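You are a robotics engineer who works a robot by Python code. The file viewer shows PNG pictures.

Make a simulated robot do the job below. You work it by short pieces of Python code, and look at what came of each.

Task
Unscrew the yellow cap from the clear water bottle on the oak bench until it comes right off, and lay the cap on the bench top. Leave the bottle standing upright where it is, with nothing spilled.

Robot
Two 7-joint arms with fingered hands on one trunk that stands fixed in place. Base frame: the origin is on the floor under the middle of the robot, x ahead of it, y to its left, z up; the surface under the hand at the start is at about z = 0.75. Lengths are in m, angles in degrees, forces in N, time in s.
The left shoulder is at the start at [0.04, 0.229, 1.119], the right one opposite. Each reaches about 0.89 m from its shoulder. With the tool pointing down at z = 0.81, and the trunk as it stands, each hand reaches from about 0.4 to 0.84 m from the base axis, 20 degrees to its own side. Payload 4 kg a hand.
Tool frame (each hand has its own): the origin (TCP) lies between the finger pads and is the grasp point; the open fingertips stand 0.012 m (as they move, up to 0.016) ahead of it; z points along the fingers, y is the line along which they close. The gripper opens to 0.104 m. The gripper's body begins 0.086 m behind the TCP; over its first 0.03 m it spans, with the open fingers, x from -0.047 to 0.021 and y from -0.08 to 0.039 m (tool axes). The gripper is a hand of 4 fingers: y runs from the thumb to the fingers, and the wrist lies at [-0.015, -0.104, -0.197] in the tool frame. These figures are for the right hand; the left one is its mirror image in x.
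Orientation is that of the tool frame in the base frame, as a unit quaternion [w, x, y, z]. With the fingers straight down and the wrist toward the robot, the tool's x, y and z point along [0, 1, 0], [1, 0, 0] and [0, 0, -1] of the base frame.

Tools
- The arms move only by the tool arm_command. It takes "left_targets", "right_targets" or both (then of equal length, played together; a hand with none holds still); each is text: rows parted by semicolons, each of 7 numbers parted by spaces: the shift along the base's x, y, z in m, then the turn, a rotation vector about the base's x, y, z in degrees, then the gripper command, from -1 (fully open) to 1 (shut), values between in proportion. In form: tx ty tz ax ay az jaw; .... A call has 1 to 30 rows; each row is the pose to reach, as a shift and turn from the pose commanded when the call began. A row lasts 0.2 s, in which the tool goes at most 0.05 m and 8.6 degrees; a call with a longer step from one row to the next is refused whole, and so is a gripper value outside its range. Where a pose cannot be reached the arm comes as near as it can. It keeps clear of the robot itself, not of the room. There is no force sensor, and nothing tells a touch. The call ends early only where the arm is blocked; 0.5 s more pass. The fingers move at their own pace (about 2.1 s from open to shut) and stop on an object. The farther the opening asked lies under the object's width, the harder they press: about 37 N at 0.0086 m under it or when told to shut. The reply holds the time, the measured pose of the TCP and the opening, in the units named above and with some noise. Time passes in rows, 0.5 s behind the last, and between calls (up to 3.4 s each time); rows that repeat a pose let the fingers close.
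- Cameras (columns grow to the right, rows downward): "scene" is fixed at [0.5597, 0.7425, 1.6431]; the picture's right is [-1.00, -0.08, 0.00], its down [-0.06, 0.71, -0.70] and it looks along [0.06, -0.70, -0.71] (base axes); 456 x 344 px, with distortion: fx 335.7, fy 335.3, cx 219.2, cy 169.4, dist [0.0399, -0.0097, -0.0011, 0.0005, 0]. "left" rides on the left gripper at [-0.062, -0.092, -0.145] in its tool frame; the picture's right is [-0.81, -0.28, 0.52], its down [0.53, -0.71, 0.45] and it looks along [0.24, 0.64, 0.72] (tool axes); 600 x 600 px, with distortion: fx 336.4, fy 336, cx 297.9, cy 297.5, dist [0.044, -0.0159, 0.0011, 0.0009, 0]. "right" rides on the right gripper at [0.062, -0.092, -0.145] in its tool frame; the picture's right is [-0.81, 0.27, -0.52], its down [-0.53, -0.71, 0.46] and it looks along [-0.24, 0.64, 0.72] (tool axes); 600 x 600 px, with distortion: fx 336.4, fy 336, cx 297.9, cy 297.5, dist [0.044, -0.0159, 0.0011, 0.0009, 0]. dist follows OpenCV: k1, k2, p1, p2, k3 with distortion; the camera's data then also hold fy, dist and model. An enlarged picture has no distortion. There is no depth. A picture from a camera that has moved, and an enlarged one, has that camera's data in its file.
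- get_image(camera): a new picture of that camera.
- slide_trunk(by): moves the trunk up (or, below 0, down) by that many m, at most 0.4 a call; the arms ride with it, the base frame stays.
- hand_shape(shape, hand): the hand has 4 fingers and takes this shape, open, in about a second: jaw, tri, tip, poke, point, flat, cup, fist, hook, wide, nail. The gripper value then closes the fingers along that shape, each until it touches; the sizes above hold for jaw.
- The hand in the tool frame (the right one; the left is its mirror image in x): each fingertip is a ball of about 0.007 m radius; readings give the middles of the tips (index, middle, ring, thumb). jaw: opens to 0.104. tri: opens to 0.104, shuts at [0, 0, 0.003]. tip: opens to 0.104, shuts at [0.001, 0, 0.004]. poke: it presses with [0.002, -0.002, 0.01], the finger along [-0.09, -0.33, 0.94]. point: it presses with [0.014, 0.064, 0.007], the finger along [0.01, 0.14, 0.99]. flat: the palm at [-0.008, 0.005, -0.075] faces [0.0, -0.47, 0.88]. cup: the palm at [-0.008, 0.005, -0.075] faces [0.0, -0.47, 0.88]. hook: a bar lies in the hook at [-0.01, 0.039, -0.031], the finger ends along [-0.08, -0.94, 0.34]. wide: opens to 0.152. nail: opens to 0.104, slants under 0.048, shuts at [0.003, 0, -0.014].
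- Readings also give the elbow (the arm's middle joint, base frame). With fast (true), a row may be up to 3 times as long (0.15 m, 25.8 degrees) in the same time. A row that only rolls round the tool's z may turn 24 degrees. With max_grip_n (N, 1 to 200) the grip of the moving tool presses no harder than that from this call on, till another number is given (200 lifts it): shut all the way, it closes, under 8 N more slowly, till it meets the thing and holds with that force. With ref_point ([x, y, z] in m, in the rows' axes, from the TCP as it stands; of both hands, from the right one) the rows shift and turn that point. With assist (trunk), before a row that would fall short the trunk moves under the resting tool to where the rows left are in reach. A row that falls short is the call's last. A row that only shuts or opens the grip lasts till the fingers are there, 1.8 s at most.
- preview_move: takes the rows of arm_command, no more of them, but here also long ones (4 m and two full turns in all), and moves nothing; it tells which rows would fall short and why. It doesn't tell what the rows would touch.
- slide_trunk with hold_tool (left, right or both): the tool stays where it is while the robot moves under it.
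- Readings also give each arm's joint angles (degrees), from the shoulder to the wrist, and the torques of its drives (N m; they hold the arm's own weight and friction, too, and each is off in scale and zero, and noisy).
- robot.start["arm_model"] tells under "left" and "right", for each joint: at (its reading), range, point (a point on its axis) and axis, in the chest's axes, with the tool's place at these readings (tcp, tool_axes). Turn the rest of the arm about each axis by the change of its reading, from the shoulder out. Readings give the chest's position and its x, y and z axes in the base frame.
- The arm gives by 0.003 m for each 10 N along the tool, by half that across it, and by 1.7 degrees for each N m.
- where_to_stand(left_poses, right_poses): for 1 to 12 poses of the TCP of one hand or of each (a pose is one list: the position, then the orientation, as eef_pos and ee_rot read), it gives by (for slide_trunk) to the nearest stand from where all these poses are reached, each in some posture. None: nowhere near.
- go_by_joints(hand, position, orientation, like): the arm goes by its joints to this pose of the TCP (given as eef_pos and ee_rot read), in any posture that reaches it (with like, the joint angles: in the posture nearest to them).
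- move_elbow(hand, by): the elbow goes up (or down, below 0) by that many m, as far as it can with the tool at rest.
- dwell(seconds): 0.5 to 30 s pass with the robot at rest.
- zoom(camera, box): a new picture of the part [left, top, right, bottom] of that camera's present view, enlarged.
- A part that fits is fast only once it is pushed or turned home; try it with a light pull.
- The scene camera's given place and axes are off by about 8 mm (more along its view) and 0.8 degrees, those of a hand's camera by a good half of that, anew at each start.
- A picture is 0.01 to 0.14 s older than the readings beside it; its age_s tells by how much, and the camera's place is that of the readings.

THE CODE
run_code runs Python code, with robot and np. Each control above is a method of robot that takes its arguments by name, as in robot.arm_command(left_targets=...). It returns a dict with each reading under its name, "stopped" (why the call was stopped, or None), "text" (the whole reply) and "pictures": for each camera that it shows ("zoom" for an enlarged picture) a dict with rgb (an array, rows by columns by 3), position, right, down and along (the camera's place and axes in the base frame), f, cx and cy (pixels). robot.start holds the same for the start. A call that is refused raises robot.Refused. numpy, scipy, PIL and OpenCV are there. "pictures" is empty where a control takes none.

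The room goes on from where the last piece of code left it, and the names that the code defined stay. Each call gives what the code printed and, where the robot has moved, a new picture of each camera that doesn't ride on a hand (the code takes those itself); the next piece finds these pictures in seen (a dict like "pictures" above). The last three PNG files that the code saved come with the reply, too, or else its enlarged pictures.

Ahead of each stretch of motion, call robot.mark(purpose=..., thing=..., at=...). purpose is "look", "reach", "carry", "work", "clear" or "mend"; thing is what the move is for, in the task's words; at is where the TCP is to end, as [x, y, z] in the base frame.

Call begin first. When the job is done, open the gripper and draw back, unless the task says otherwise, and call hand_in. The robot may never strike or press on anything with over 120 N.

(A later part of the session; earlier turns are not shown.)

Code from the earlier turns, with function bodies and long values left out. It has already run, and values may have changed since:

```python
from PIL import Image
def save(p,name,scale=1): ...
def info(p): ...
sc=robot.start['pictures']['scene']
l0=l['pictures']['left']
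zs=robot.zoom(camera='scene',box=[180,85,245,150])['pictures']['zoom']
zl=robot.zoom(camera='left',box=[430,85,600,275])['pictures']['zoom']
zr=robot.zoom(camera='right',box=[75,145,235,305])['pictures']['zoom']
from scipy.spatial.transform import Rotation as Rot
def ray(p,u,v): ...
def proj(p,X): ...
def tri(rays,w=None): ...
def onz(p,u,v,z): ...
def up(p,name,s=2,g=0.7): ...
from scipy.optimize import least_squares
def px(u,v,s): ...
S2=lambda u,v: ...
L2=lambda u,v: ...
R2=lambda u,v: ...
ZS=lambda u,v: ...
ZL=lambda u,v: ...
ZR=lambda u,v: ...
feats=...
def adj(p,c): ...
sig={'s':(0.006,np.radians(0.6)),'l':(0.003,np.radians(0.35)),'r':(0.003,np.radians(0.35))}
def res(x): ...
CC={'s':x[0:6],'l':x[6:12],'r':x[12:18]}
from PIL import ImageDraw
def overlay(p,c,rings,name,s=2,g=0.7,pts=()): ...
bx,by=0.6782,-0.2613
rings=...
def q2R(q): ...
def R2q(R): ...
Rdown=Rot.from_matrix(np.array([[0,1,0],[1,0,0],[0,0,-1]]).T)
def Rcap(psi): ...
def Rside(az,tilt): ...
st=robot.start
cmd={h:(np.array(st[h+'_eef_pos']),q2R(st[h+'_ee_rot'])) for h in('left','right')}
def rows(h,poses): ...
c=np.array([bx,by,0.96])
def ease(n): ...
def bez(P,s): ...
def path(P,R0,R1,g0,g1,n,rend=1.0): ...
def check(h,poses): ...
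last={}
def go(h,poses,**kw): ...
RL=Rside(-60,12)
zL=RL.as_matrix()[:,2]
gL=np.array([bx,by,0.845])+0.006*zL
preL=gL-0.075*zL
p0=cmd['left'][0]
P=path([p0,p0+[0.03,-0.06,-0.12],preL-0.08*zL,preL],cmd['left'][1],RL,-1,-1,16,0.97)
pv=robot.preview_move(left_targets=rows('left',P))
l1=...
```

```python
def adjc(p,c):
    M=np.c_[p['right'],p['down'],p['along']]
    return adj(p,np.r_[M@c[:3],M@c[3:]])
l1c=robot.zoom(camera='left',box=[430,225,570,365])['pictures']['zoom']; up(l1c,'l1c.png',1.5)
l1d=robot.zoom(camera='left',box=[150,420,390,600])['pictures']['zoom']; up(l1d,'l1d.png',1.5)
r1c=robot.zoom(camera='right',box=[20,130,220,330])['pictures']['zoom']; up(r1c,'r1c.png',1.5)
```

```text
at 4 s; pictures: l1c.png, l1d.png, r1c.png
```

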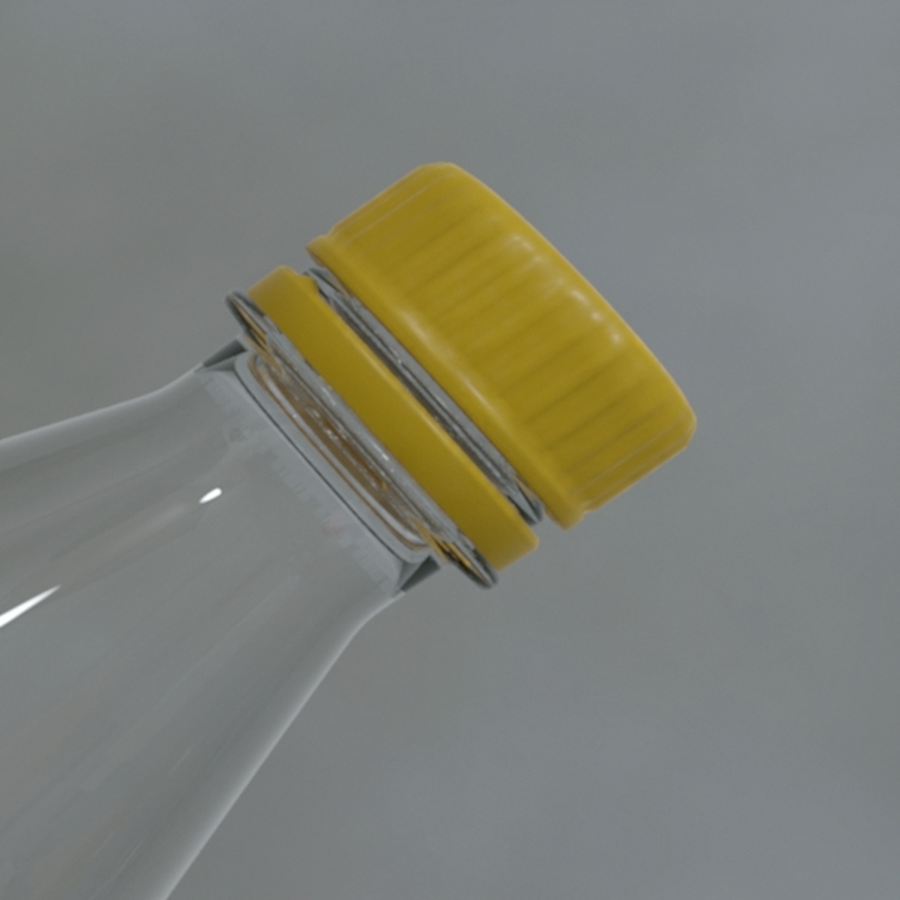

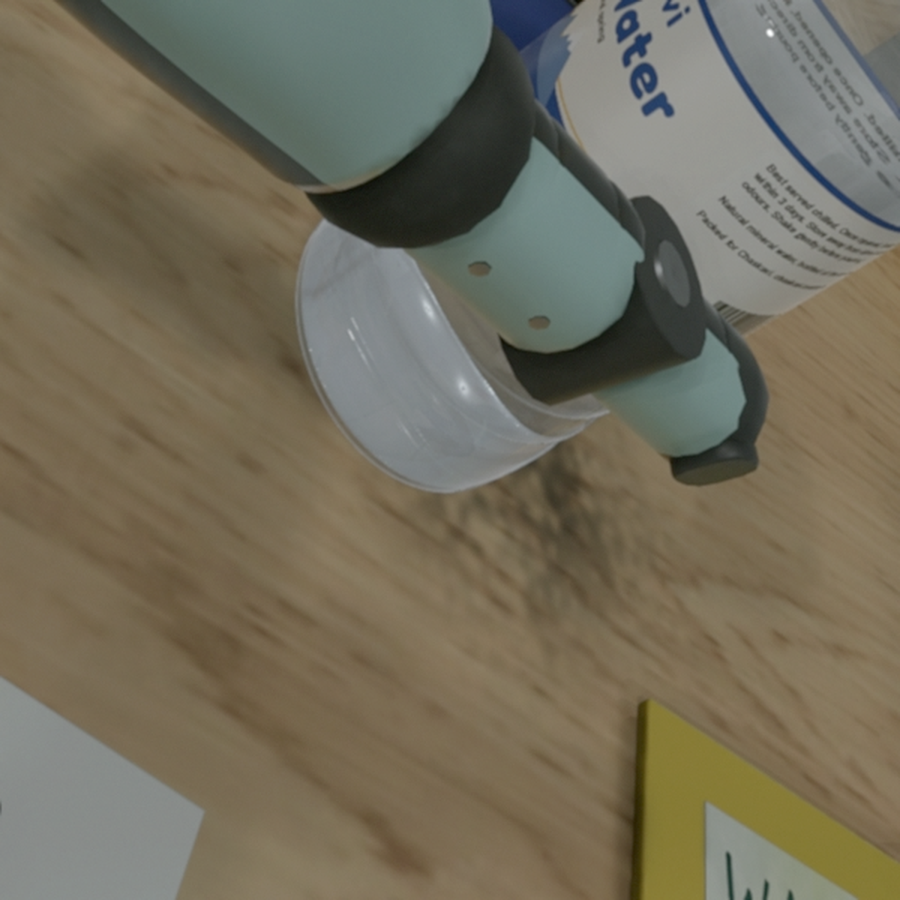

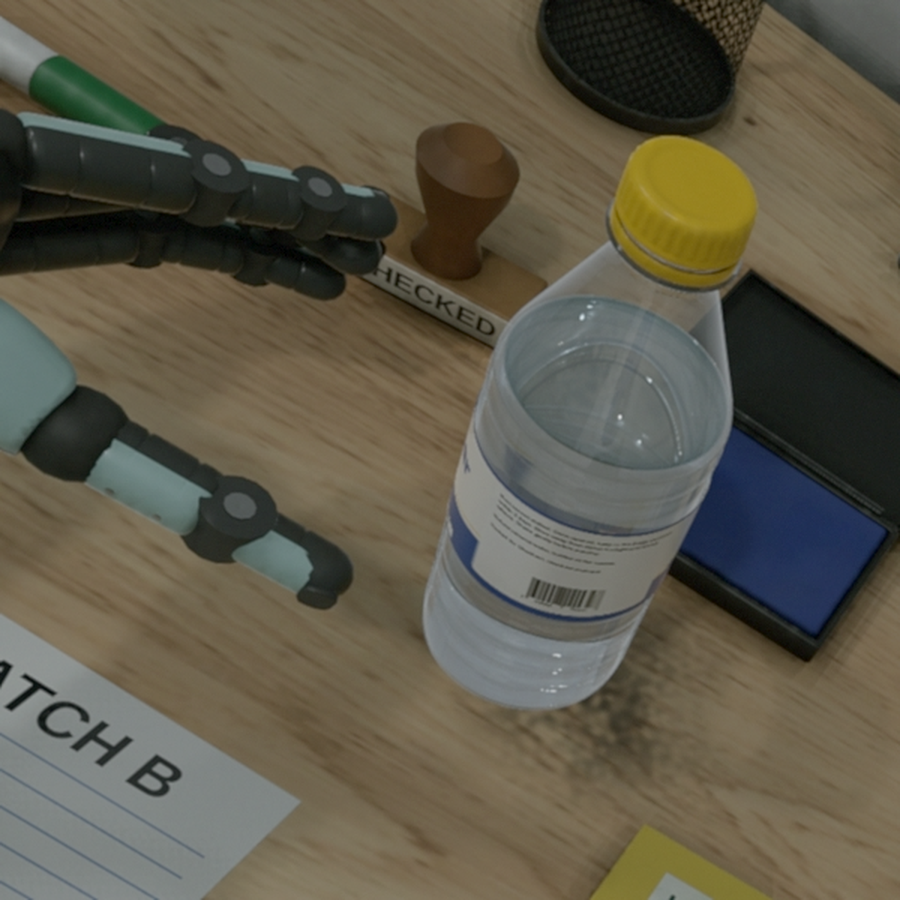

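```python
L1C=lambda u,v:('l',l1c,px(u,v,1.5)); L1D=lambda u,v:('l',l1d,px(u,v,1.5)); R1C=lambda u,v:('r',r1c,px(u,v,1.5))
feats['B3'][0].extend([L1D(205,811),R1C(300,801)]); feats['Y1'][0].extend([L1D(650,699),R1C(645,825)])
feats['cap'][0].extend([L1C(571,287),R1C(692,182)])
feats['lid'][0].append(('l',l1,px(0,0,1.5))); feats['lid'][0].pop()
rr=last['r']; TL=(np.array(rr['left_eef_pos']),q2R(rr['left_ee_rot']))
tips=TL[0]+TL[1].apply(rr['left_fingertips'])
known=[(tips[3],R1C(325,566),5),(tips[0],R1C(372,213),5),(tips[2],R1C(322,276),5)]
def bundle(feats,known,x0=None):
    names=list(feats)
    pics={}
    for n in names:
        for c,p,uv in feats[n][0]: 
            if c!='s': pics.setdefault(tuple(np.round(p['position'],3)),len(pics))
    for _,(c,p,uv),_s in known:
        if c!='s': pics.setdefault(tuple(np.round(p['position'],3)),len(pics))
    npic=len(pics)
    X0=[tri([ray(p,*uv) for _,p,uv in feats[n][0]])[0] for n in names]
    def res(x):
        C={'s':x[0:6],'l':x[6:12],'r':x[12:18]}; zt=x[18]; E=x[19:19+6*npic].reshape(-1,6); X=x[19+6*npic:].reshape(-1,3); r=[]
        cache={}
        def cam(c,p):
            if id(p) not in cache:
                e=0 if c=='s' else E[pics[tuple(np.round(p['position'],3))]]
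                cache[id(p)]=adjc(p,C[c]+e)
            return cache[id(p)]
        for k in C: r+=list(C[k][:3]/sig[k][0])+list(C[k][3:]/sig[k][1])
        r+=list((E/np.array([.0004]*3+[np.radians(.12)]*3)).ravel())
        for n,P in zip(names,X):
            obs,h=feats[n]
            for c,p,uv in obs: r+=list((proj(cam(c,p),P)[0]-uv)/(1.0 if h in(0,'y') else 2.5))
            if h==0: r.append((P[2]-zt)/0.0003)
            if h=='y': r.append((P[2]-zt-0.003)/0.001)
        for P,(c,p,uv),s in known: r+=list((proj(cam(c,p),P)[0]-uv)/s)
        return np.array(r)
    sol=least_squares(res,np.r_[np.zeros(18),0.75,np.zeros(6*npic),np.ravel(X0)],x_scale=0.01)
    x=sol.x; print('cost',sol.cost); print(np.round(x[:18].reshape(3,6)*[1e3,1e3,1e3,57.3,57.3,57.3],2),'table',x[18])
    sd=np.sqrt(np.diag(np.linalg.inv(sol.jac.T@sol.jac))); o=19+6*npic
    out={n:x[o+3*i:o+3*i+3] for i,n in enumerate(names)}
    i=names.index('cap'); print('cap',out['cap'],sd[o+3*i:o+3*i+3]); print('max res',np.abs(sol.fun).max(), np.round(sol.fun[-2*len(known):],1))
    return {'s':x[0:6],'l':x[6:12],'r':x[12:18]},out,x[18]
CM,pts,zt=bundle(feats,known)
capT=pts['cap']
def ov(p,c,rings,name,s=1.5,pts=()): overlay(adjc(p,CM[c]),np.zeros(6),rings,name,s,pts=pts)
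bx,by=capT[:2]; zc=capT[2]
rings=[(bx,by,zc,0.0145),(bx,by,zc-0.0135,0.0157),(bx,by,zc-0.02,0.0155),(bx,by,0.885,0.032),(bx,by,0.757,0.032)]
ov(l1c,'l',rings,'o1.png'); ov(l1,'l',rings,'o2.png',pts=tips); ov(r1c,'r',rings,'o3.png',pts=tips)
```

```text
cost 7.711987109795528
[[ 0.5   1.64  3.13 -0.59  0.19 -0.02]
 [-0.12  4.25 -1.05 -0.3   0.2   0.33]
 [ 1.53 -1.97 -2.32  0.08  0.18 -0.12]] table 0.7519925713502674
cap [ 0.67411662 -0.25985646  0.96563897] [0.0019016  0.00097316 0.00153557]
max res 1.4173534244826163 [-0.5  0.3  0.1  0.4 -0.3  0.3]
at 4 s; pictures: o1.png, o2.png, o3.png
```

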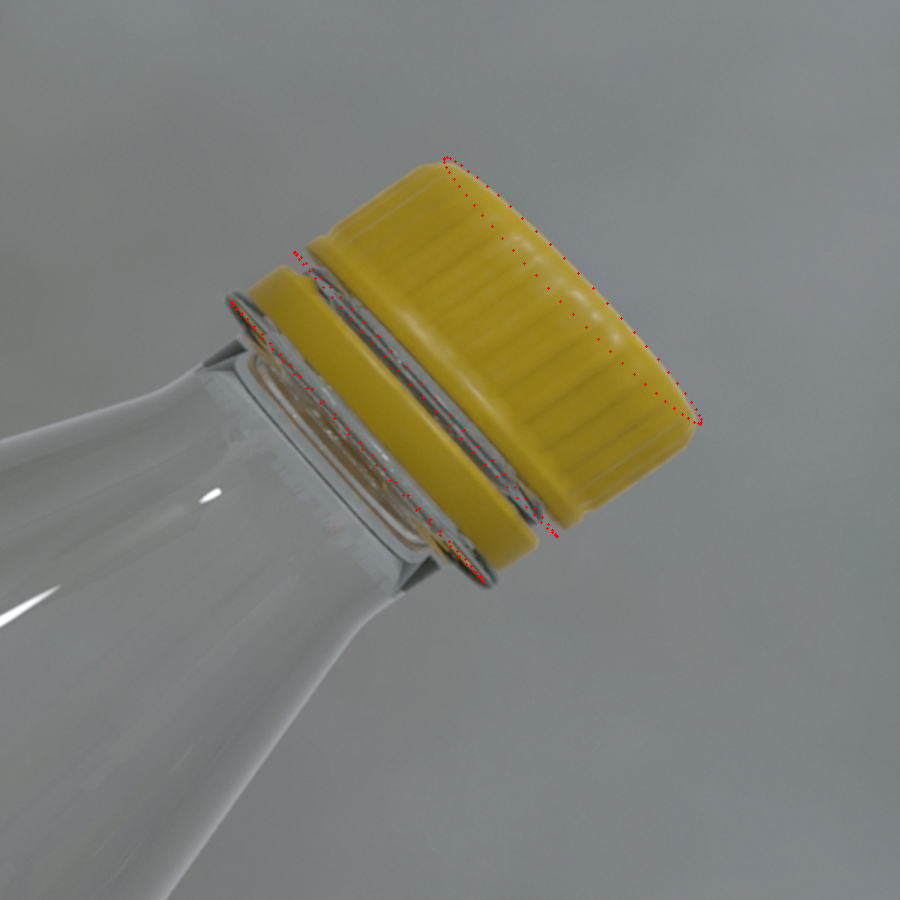

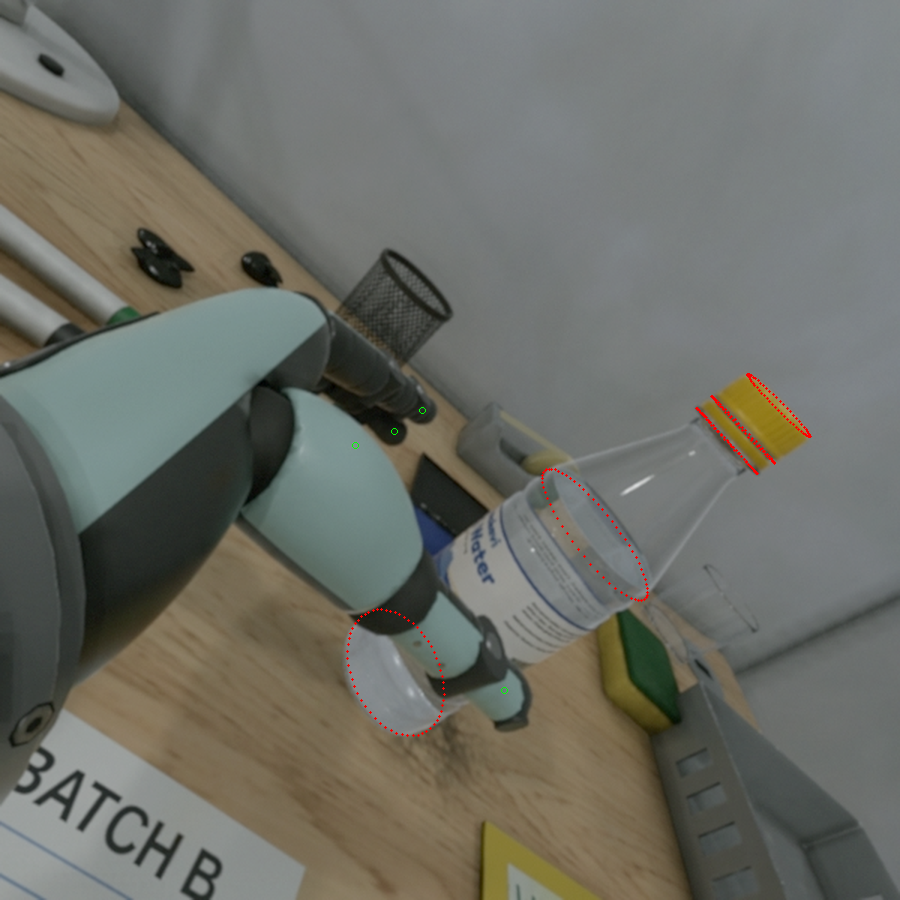

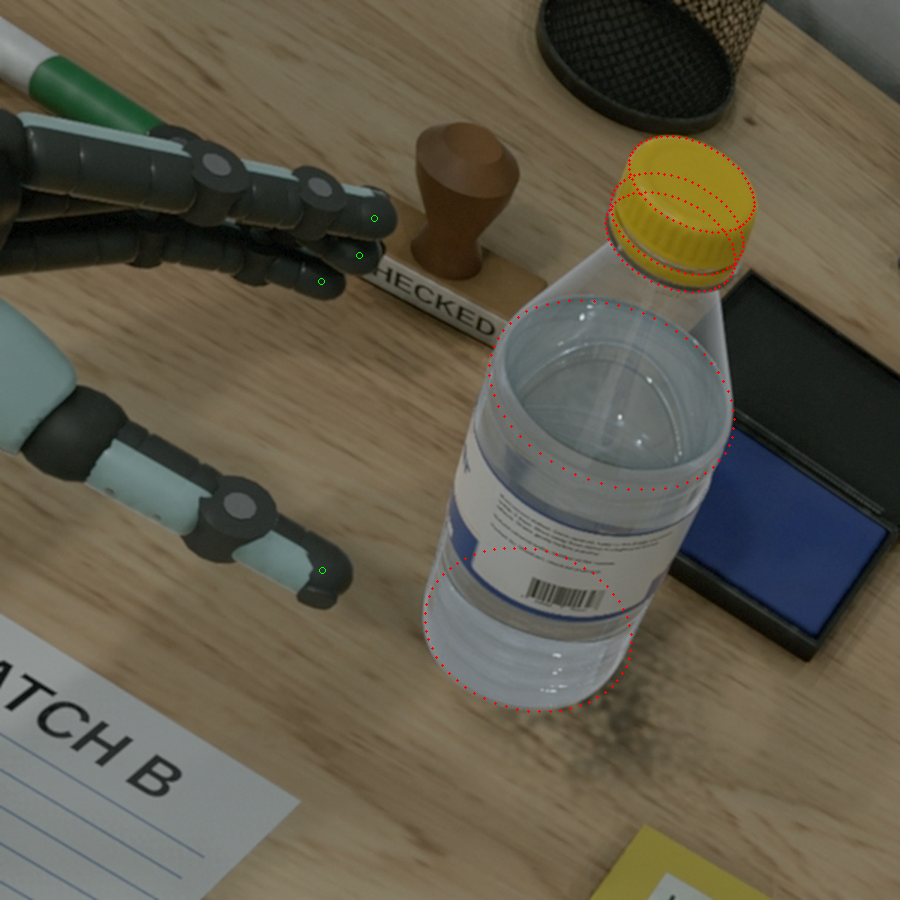

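```python
gL=np.array([bx,by,0.843])+0.005*zL
robot.mark(purpose='reach',thing='clear water bottle',at=list(map(float,gL)))
p0=cmd['left'][0]
P=path([p0,gL],RL,RL,-1,-0.85,5)+[(gL,RL,-0.85),(gL,RL,1)]
print(check('left',P))
r=go('left',P,max_grip_n=30)
l3=robot.get_image(camera='left')['pictures']['left']; r3=robot.zoom(camera='right',box=[20,130,220,330])['pictures']['zoom']
rr=last['r']; tips=np.array(rr['left_eef_pos'])+q2R(rr['left_ee_rot']).apply(rr['left_fingertips'])
print(np.linalg.norm(tips[:,:2]-[bx,by],axis=1))
ov(l3,'l',rings,'o2.png',pts=tips); ov(r3,'r',rings,'o3.png',pts=tips)
```

```text
(np.float64(0.0216), np.float64(0.0))
t: 7.8
left_eef_pos: [0.6733, -0.2638, 0.8424]
left_ee_rot: [0.546, 0.388, 0.673, -0.313]
left_grip_width: 0.0489
left_shape: jaw
left_fingertips: [[-0.0058, 0.0355, 0.0048], [0.0108, 0.0359, 0.0044], [0.0278, 0.0359, 0.0], [-0.0018, -0.0321, 0.0027]]
left_joint angles: [53.3, -13.8, -75.6, 50.5, -35.7, -39.5, 171.5]
left_joint torques: [18.04, -9.08, 5.3, 3.3, -0.48, -0.11, -0.15]
left_elbow: [0.3083, 0.1196, 0.9295]
right_eef_pos: [0.4712, -0.4116, 1.0911]
right_ee_rot: [0.0, 0.706, 0.708, -0.004]
right_grip_width: 0.1038
right_shape: jaw
right_fingertips: [[0.0058, 0.0574, 0.0029], [-0.0103, 0.0587, 0.0042], [-0.0275, 0.0587, 0.0005], [-0.0006, -0.059, 0.0014]]
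right_joint angles: [54.7, 69.4, -12.9, 115.2, 74.1, -103.0, 28.5]
right_joint torques: [10.64, 8.69, 5.76, -0.12, -0.38, 0.53, 0.05]
right_elbow: [0.1593, -0.5493, 1.0704]
left joints allow a turn about the tool's z of: [10.0, -90.0]
trunk travel left (down, up): [-0.325, 0.182]
chest position: [0.0151, -0.0013, 1.1183]
chest axes: [[0.9999, 0.0, -0.0137], [0.0, 1.0, 0.0001], [0.0137, -0.0001, 0.9999]]
[0.03398544 0.0336221  0.03339165 0.03530713]
at 8 s; pictures: scene, o2.png, o3.png
```

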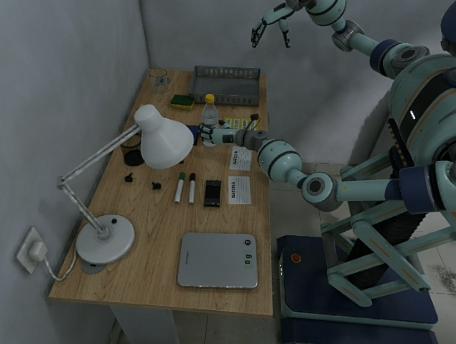

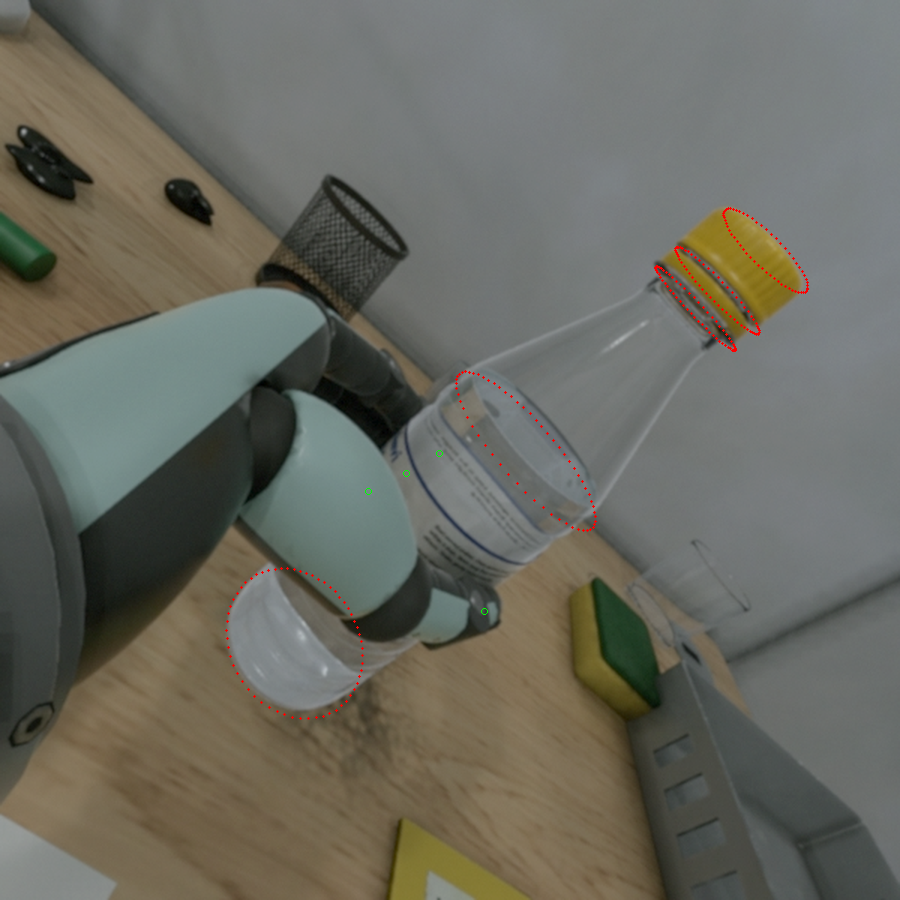

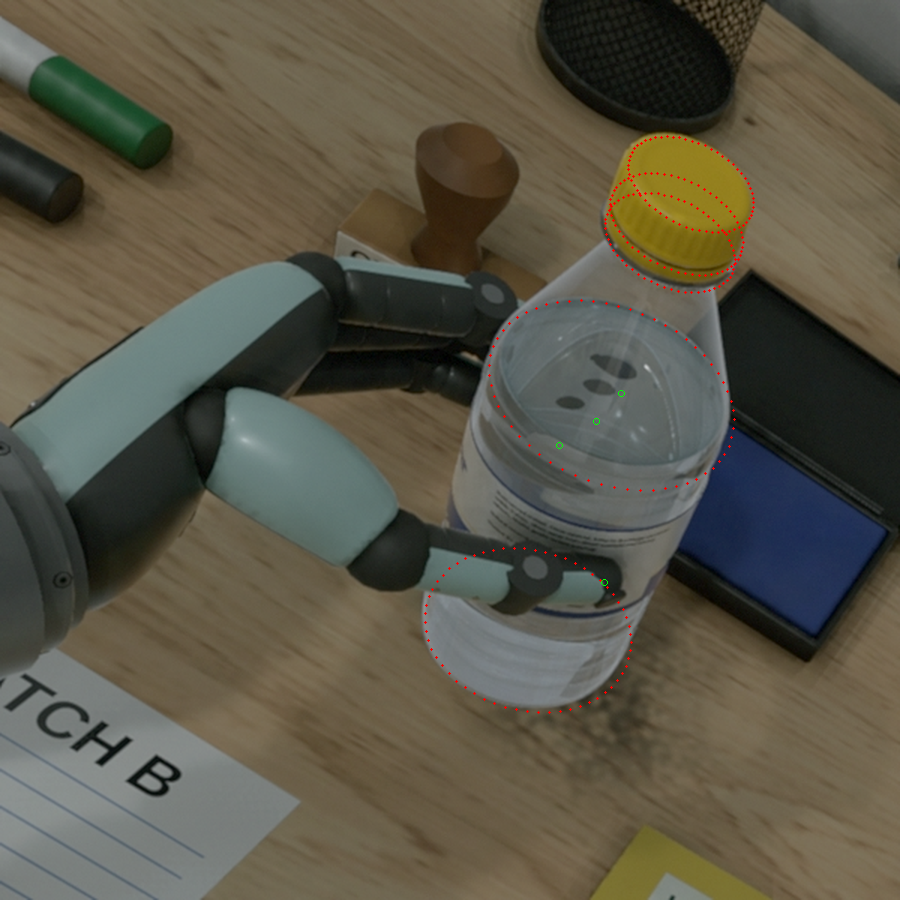

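```python
cR=np.array([bx,by+0.001,zc-0.0035])
robot.mark(purpose='reach',thing='yellow cap',at=list(map(float,cR)))
r=robot.hand_shape(shape='tri',hand='right'); print(r['right_fingertips'],r['right_grip_width'])
preR=cR+[0,0,0.035]
p0=cmd['right'][0]
gopen=1-2*0.06/0.104
P=path([p0,p0+[0.08,0.06,0.0],preR+[0,0,0.05],preR],cmd['right'][1],Rcap(-100),-1,gopen,19,0.99)
print(check('right',P)); pv=robot.preview_move(right_targets=rows('right',P)); print(pv['text'])
if 'every row is in reach' in pv['text']:
    r=go('right',P)
    l4=robot.get_image(camera='left')['pictures']['left']; r4=robot.get_image(camera='right')['pictures']['right']
    rr=last['r']; tips=np.array(rr['right_eef_pos'])+q2R(rr['right_ee_rot']).apply(rr['right_fingertips'])
    ov(l4,'l',rings,'o2.png',pts=tips); ov(r4,'r',rings,'o3.png',pts=tips)
```

```text
[[0.0083, 0.0573, 0.0029], [-0.009, 0.0587, 0.0037], [-0.0248, -0.0074, -0.0527], [-0.0003, -0.0595, 0.0019]] 0.1022
(np.float64(0.027), np.float64(8.24))
every row is in reach
right fingertips at the last pose, as now bent (base frame): [[0.669, -0.317, 0.994], [0.652, -0.315, 0.993], [0.648, -0.247, 1.049], [0.681, -0.199, 0.995]]
t: 13.7
left_eef_pos: [0.6733, -0.2635, 0.8427]
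left_ee_rot: [0.545, 0.389, 0.673, -0.313]
left_grip_width: 0.0475
left_shape: jaw
left_fingertips: [[-0.0057, 0.0343, 0.0043], [0.0108, 0.0359, 0.0044], [0.0279, 0.0354, 0.0008], [-0.0002, -0.0331, 0.0033]]
left_joint angles: [52.4, -14.0, -74.2, 50.3, -36.7, -38.9, 170.7]
left_joint torques: [17.23, -8.65, 5.31, 2.94, -0.4, -0.32, -0.28]
left_elbow: [0.3044, 0.1184, 0.928]
right_eef_pos: [0.6708, -0.2586, 0.9971]
right_ee_rot: [0.001, 0.996, -0.088, -0.003]
right_grip_width: 0.0603
right_shape: tri
right_fingertips: [[0.008, 0.0378, 0.0041], [-0.0087, 0.0373, 0.0038], [-0.0248, -0.0069, -0.0548], [-0.0003, -0.038, 0.0033]]
right_joint angles: [101.2, 15.4, -99.3, 47.3, 71.9, -115.5, 123.9]
right_joint torques: [23.26, 0.12, 4.81, -0.92, -0.54, -0.33, 0.09]
right_elbow: [0.3727, -0.2909, 1.1824]
right joints allow a turn about the tool's z of: [10.0, -190.0]
trunk travel left (down, up): [-0.325, 0.182]
chest position: [0.0153, 0.0004, 1.1202]
chest axes: [[0.9999, 0.0001, -0.0137], [-0.0001, 1.0, 0.0001], [0.0137, -0.0001, 0.9999]]
at 14 s; pictures: scene, o2.png, o3.png
```

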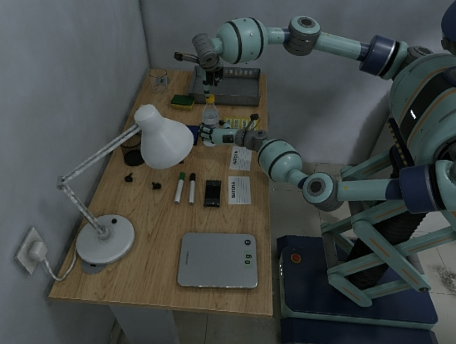

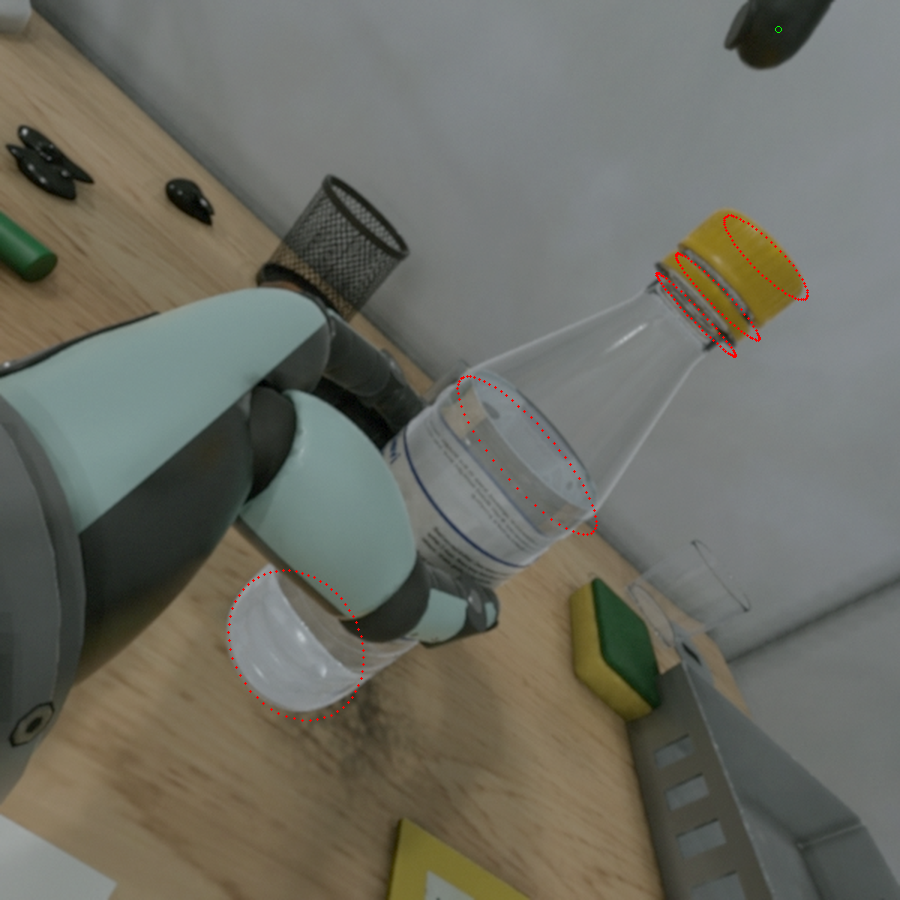

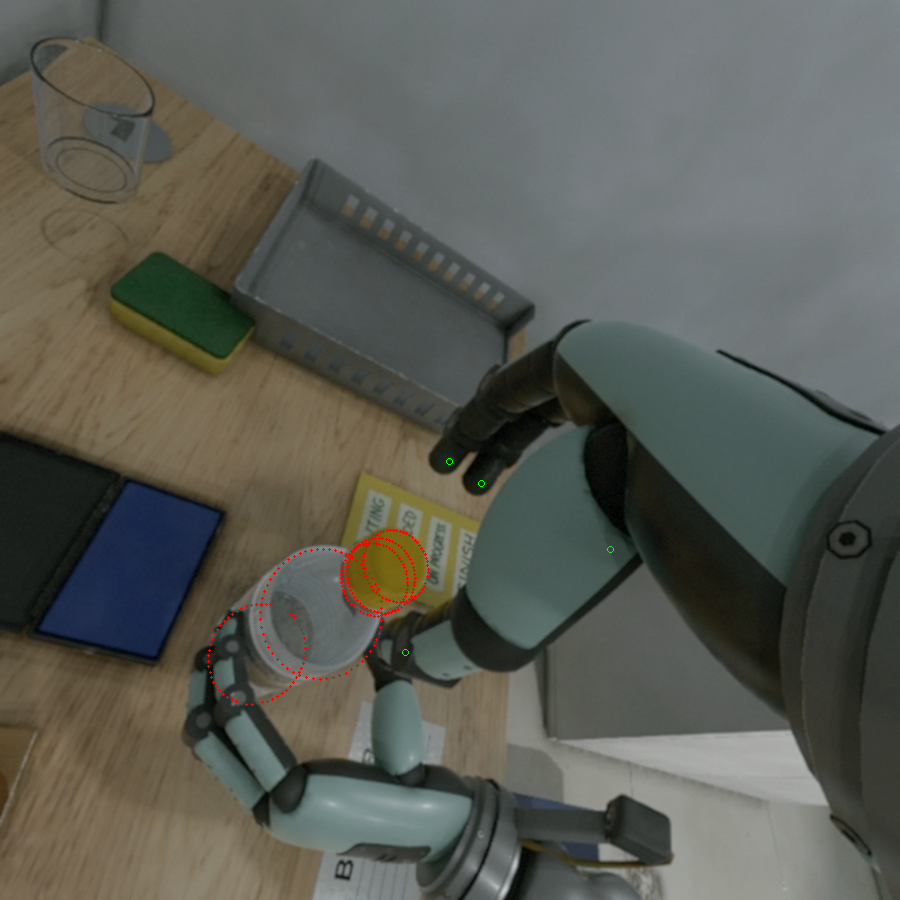

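```python
r4c=robot.zoom(camera='right',box=[190,280,370,460])['pictures']['zoom']; l4c=robot.zoom(camera='left',box=[360,0,600,250])['pictures']['zoom']
ov(r4c,'r',rings[:3],'o1.png',pts=tips); ov(l4c,'l',rings[:3],'o2.png',pts=tips)
print(cmd['right'][0],cmd['left'][0])
for i in range(3):
    q=robot.get_image(camera='right'); print({k:q[k] for k in q if k in('right_eef_pos','left_eef_pos')}, q['pictures']['right']['position'])
```

```text
[ 0.67411662 -0.25885646  0.99713897] [ 0.67656198 -0.26409196  0.84196044]
{} [ 0.7489 -0.1796  1.1404]
{} [ 0.7489 -0.1796  1.1404]
{} [ 0.7489 -0.1796  1.1404]
at 14 s; pictures: o1.png, o2.png
```

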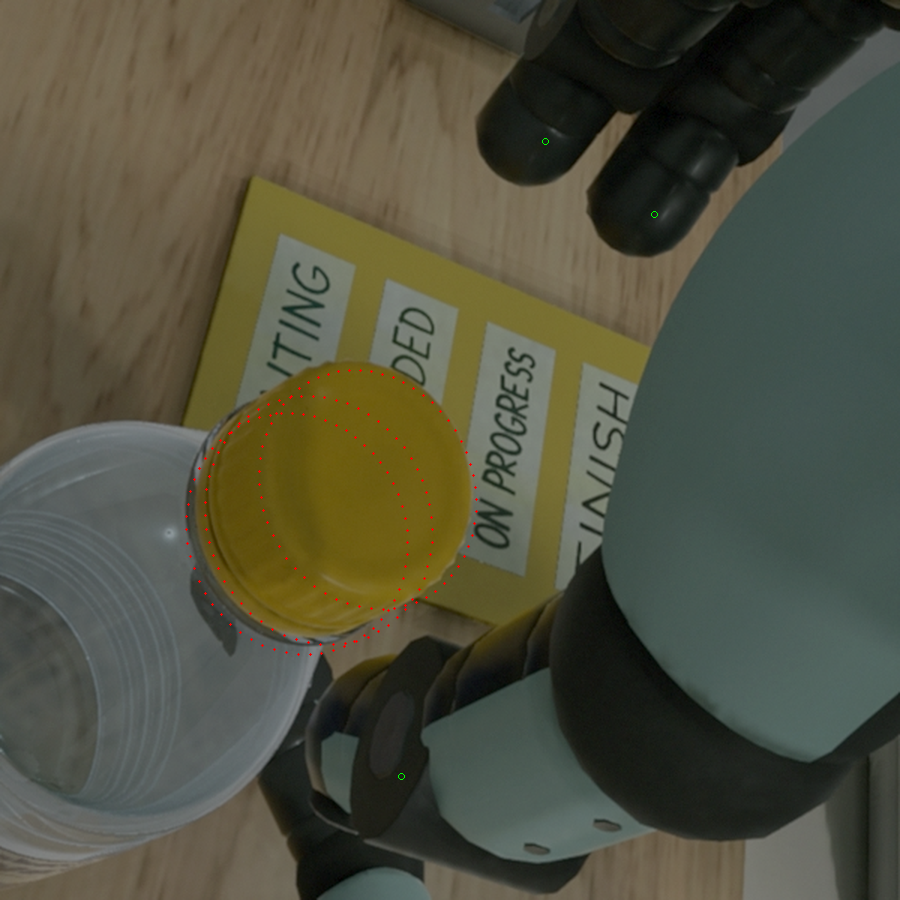

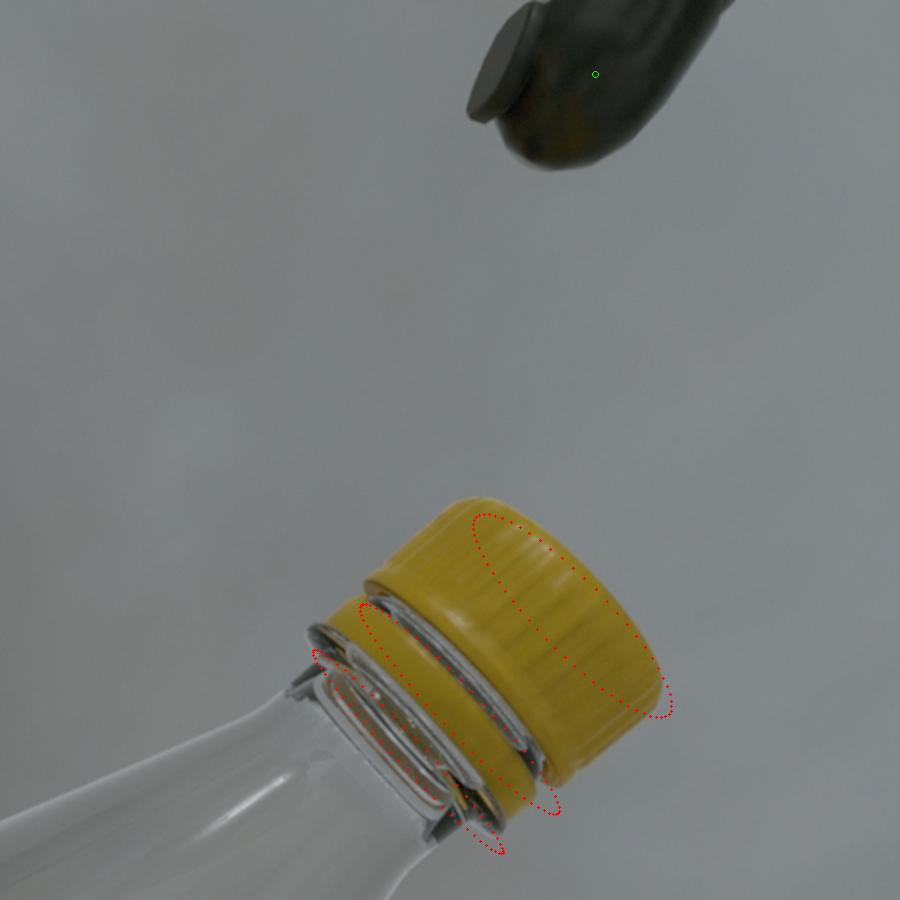

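```python
cR=np.array([0.6748,-0.2593,0.9625])
robot.mark(purpose='reach',thing='yellow cap',at=list(map(float,cR)))
off=np.array([0.002,0,0])
g2=1-2*0.052/0.104
P=path([cmd['right'][0],cR+off],cmd['right'][1],Rcap(-97),gopen,g2,4)
r=go('right',P)
def look(boxr=[200,260,400,460],boxl=[390,70,600,280]):
    a=robot.zoom(camera='right',box=boxr)['pictures']['zoom']; b=robot.zoom(camera='left',box=boxl)['pictures']['zoom']
    rr=last['r']; tips=np.array(rr['right_eef_pos'])+q2R(rr['right_ee_rot']).apply(rr['right_fingertips'])
    ov(a,'r',[],'o1.png',pts=tips); ov(b,'l',[],'o2.png',pts=tips); print('tips',np.round(tips,4))
    return a,b
a5,b5=look()
```

```text
t: 14.9
left_eef_pos: [0.6733, -0.2635, 0.8427]
left_ee_rot: [0.545, 0.389, 0.673, -0.313]
left_grip_width: 0.0475
left_shape: jaw
left_fingertips: [[-0.0057, 0.0343, 0.0043], [0.0108, 0.0359, 0.0044], [0.0279, 0.0354, 0.0008], [-0.0002, -0.0331, 0.0033]]
left_joint angles: [52.4, -14.0, -74.1, 50.4, -36.5, -38.9, 170.6]
left_joint torques: [17.14, -8.56, 5.42, 2.99, -0.44, -0.3, -0.25]
left_elbow: [0.3044, 0.1184, 0.928]
right_eef_pos: [0.6724, -0.2589, 0.9626]
right_ee_rot: [0.001, 0.998, -0.064, -0.003]
right_grip_width: 0.0514
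right_shape: tri
right_fingertips: [[0.008, 0.0316, 0.0042], [-0.0089, 0.0333, 0.0044], [-0.0248, -0.0069, -0.0548], [0.0001, -0.0346, 0.0024]]
right_joint angles: [99.4, 16.6, -102.1, 50.4, 72.9, -111.3, 124.7]
right_joint torques: [22.46, -0.12, 4.97, -0.87, -0.59, -0.2, 0.15]
right_elbow: [0.3776, -0.297, 1.17]
right joints allow a turn about the tool's z of: [10.0, -180.0]
trunk travel left (down, up): [-0.325, 0.182]
chest position: [0.0155, -0.0007, 1.1208]
chest axes: [[0.9999, 0.0001, -0.0138], [-0.0001, 1.0, 0.0], [0.0138, 0.0, 0.9999]]
tips [[ 0.6763 -0.2913  0.9584]
 [ 0.6593 -0.2908  0.9583]
 [ 0.649  -0.2488  1.0175]
 [ 0.6769 -0.2246  0.9601]]
at 15 s; pictures: scene, o1.png, o2.png
```

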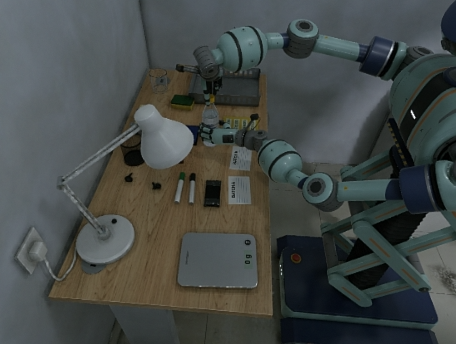

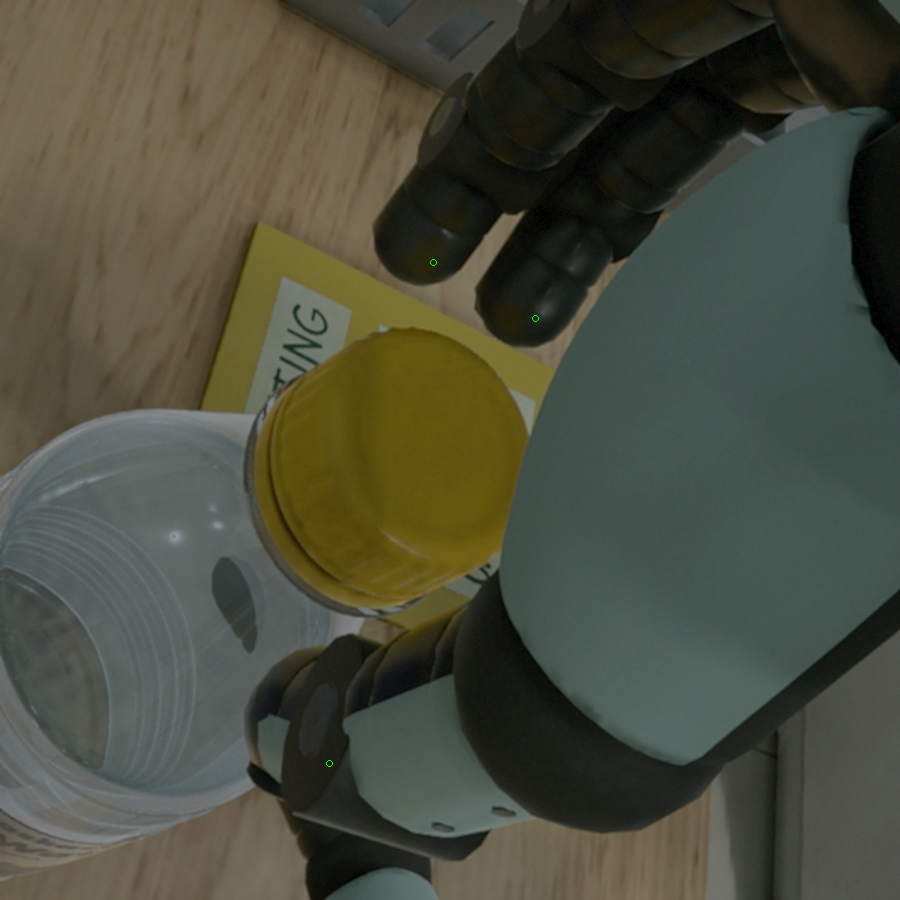

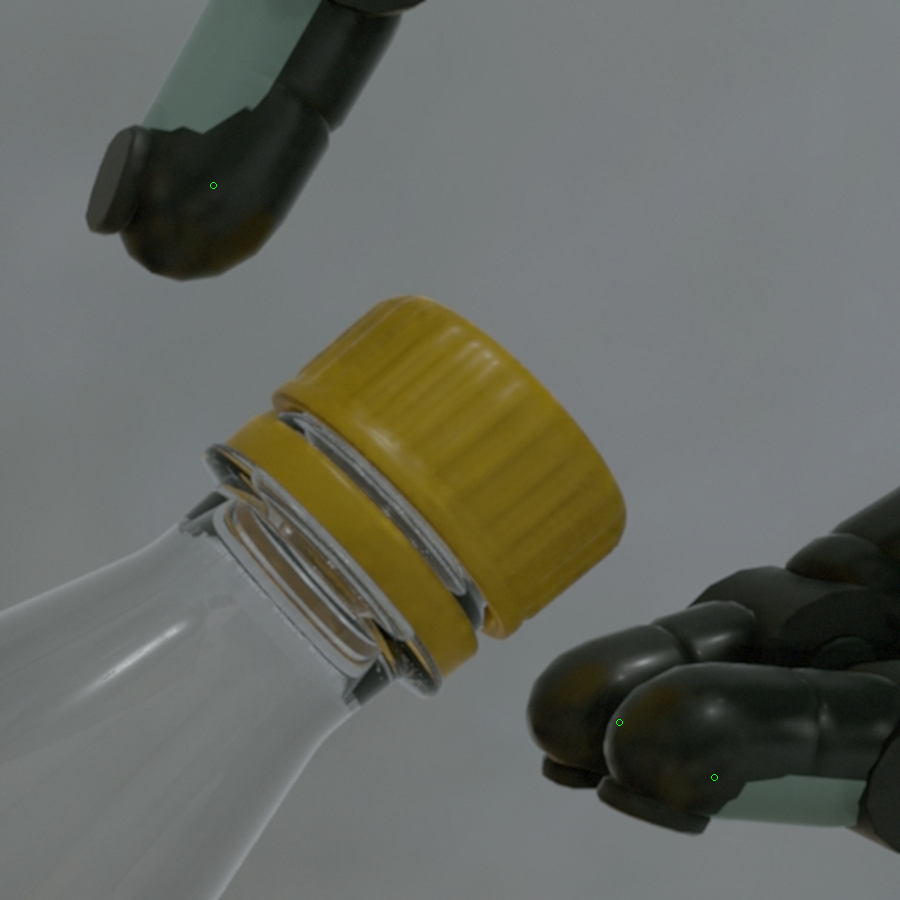

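```python
A=adjc(a5,CM['r']); Bc=adjc(b5,CM['l'])
def t2(ua,ub): 
    X,e=tri([ray(A,*px(*ua,1.5)),ray(Bc,*px(*ub,1.5))]); return np.round(X,4),np.round(e,4)
print('index',t2((426,234),(594,703)))
print('middle',t2((531,293),(682,737)))
print('thumb',t2((315,725),(205,198)))
print('cap top',t2((443,448),(520,407)))
rr=last['r']; print(np.array(rr['right_eef_pos'])+q2R(rr['right_ee_rot']).apply(rr['right_fingertips']))
def ring_ov(cx,cy,z): return [(cx,cy,z,0.0138),(cx,cy,z-0.0125,0.0155),(cx,cy,z-0.0195,0.016)]
X=t2((443,448),(520,407))[0]
def ballov(p,c,rings,balls,name,s=1.5):
    q=adjc(p,CM[c]); a=(255*(p['rgb']/255.)**0.55).astype(np.uint8)
    im=Image.fromarray(a).resize((int(a.shape[1]*s),int(a.shape[0]*s)),Image.LANCZOS); d=ImageDraw.Draw(im); th=np.linspace(0,2*np.pi,61)
    for (cx,cy,z,r) in rings:
        for u,v in (proj(q,np.c_[cx+r*np.cos(th),cy+r*np.sin(th),z+0*th])+.5)*s-.5: d.ellipse([u-1,v-1,u+1,v+1],fill=(255,0,0))
    for P in balls:
        n=P-q['position']; n/=np.linalg.norm(n); e1=np.cross(n,[0,0,1]); e1/=np.linalg.norm(e1); e2=np.cross(n,e1)
        for u,v in (proj(q,P+0.007*(np.outer(np.cos(th),e1)+np.outer(np.sin(th),e2)))+.5)*s-.5: d.ellipse([u-1,v-1,u+1,v+1],fill=(0,255,0))
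    im.save(name)
nom=np.array([[0.008,0.0328,0.004],[-0.0088,0.0328,0.004],[0,-0.0335,0.003]])
tp=np.array(rr['right_eef_pos'])+q2R(rr['right_ee_rot']).apply(nom)
ballov(a5,'r',ring_ov(*X),tp,'o1.png'); ballov(b5,'l',ring_ov(*X),tp,'o2.png')
```

```text
index (array([ 0.6803, -0.2918,  0.9599]), array([0.0019, 0.0019]))
middle (array([ 0.6639, -0.2903,  0.9609]), array([0.002, 0.002]))
thumb (array([ 0.68  , -0.2266,  0.9602]), array([0.0013, 0.0013]))
cap top (array([ 0.6755, -0.2593,  0.9684]), array([0.001, 0.001]))
[[ 0.67627257 -0.29126976  0.95842841]
 [ 0.65929295 -0.29079741  0.95833148]
 [ 0.64902    -0.24880035  1.0175278 ]
 [ 0.67690375 -0.22460012  0.96011712]]
at 15 s; pictures: o1.png, o2.png
```

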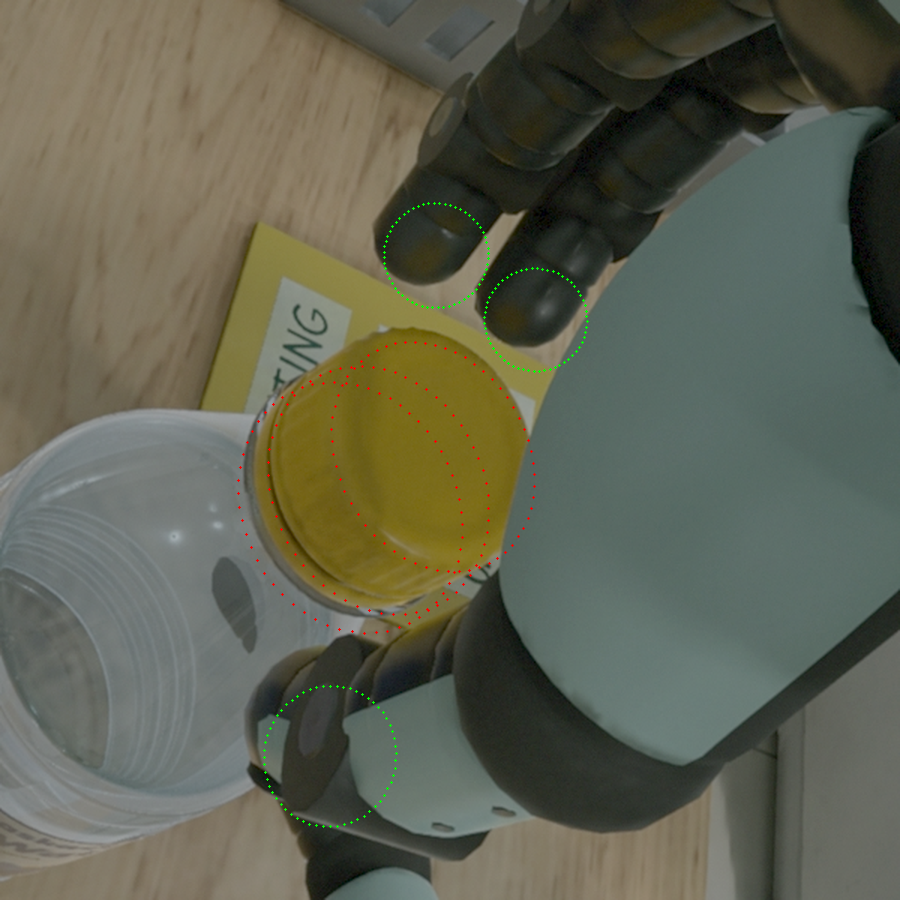

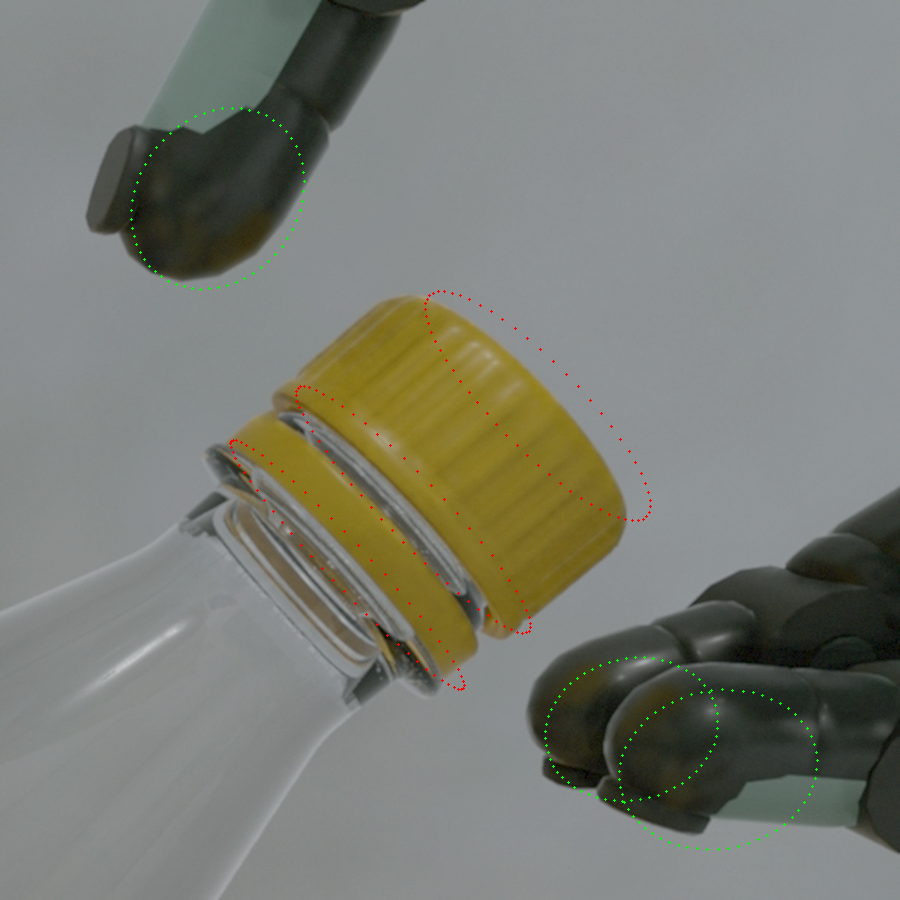

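```python
c0=cmd['right'][0].copy()
r=go('right',[(c0,Rcap(-97),1)],max_grip_n=40)
a6,b6=look()
P=[(c0+[0,0,0.0015*s],Rcap(-97+177*s),1) for s in np.arange(1,22)/21]
print(robot.preview_move(right_targets=rows('right',P))['text'])
```

```text
t: 16.6
left_eef_pos: [0.6731, -0.2635, 0.8425]
left_ee_rot: [0.545, 0.389, 0.673, -0.313]
left_grip_width: 0.0475
left_shape: jaw
left_fingertips: [[-0.0057, 0.0343, 0.0043], [0.0108, 0.0359, 0.0044], [0.0279, 0.0354, 0.0008], [-0.0002, -0.0331, 0.0033]]
left_joint angles: [52.4, -13.9, -74.1, 50.6, -36.5, -39.0, 170.5]
left_joint torques: [17.58, -8.97, 5.35, 2.75, -0.42, -0.29, -0.26]
left_elbow: [0.3049, 0.1189, 0.9295]
right_eef_pos: [0.6724, -0.2589, 0.9621]
right_ee_rot: [0.001, 0.998, -0.064, -0.003]
right_grip_width: 0.0235
right_shape: tri
right_fingertips: [[0.0088, 0.0179, 0.0041], [-0.0097, 0.0181, 0.0042], [-0.0252, -0.0071, -0.0572], [-0.0002, -0.0197, 0.0029]]
right_joint angles: [99.4, 16.6, -102.1, 50.4, 72.9, -111.3, 124.7]
right_joint torques: [22.89, -0.15, 4.63, -1.33, -0.59, -0.35, 0.08]
right_elbow: [0.3776, -0.297, 1.17]
right joints allow a turn about the tool's z of: [10.0, -180.0]
trunk travel left (down, up): [-0.325, 0.182]
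chest position: [0.0156, -0.0009, 1.1208]
chest axes: [[0.9999, 0.0, -0.0139], [0.0, 1.0, 0.0001], [0.0139, -0.0001, 0.9999]]
tips [[ 0.6788 -0.2778  0.958 ]
 [ 0.6604 -0.2756  0.958 ]
 [ 0.6487 -0.2485  1.0194]
 [ 0.6747 -0.2393  0.9592]]
every row is in reach
right fingertips at the last pose, as now bent (base frame): [[0.668, -0.24, 0.96], [0.687, -0.243, 0.96], [0.697, -0.27, 1.021], [0.67, -0.278, 0.961]]
at 17 s; pictures: scene, o1.png, o2.png
```

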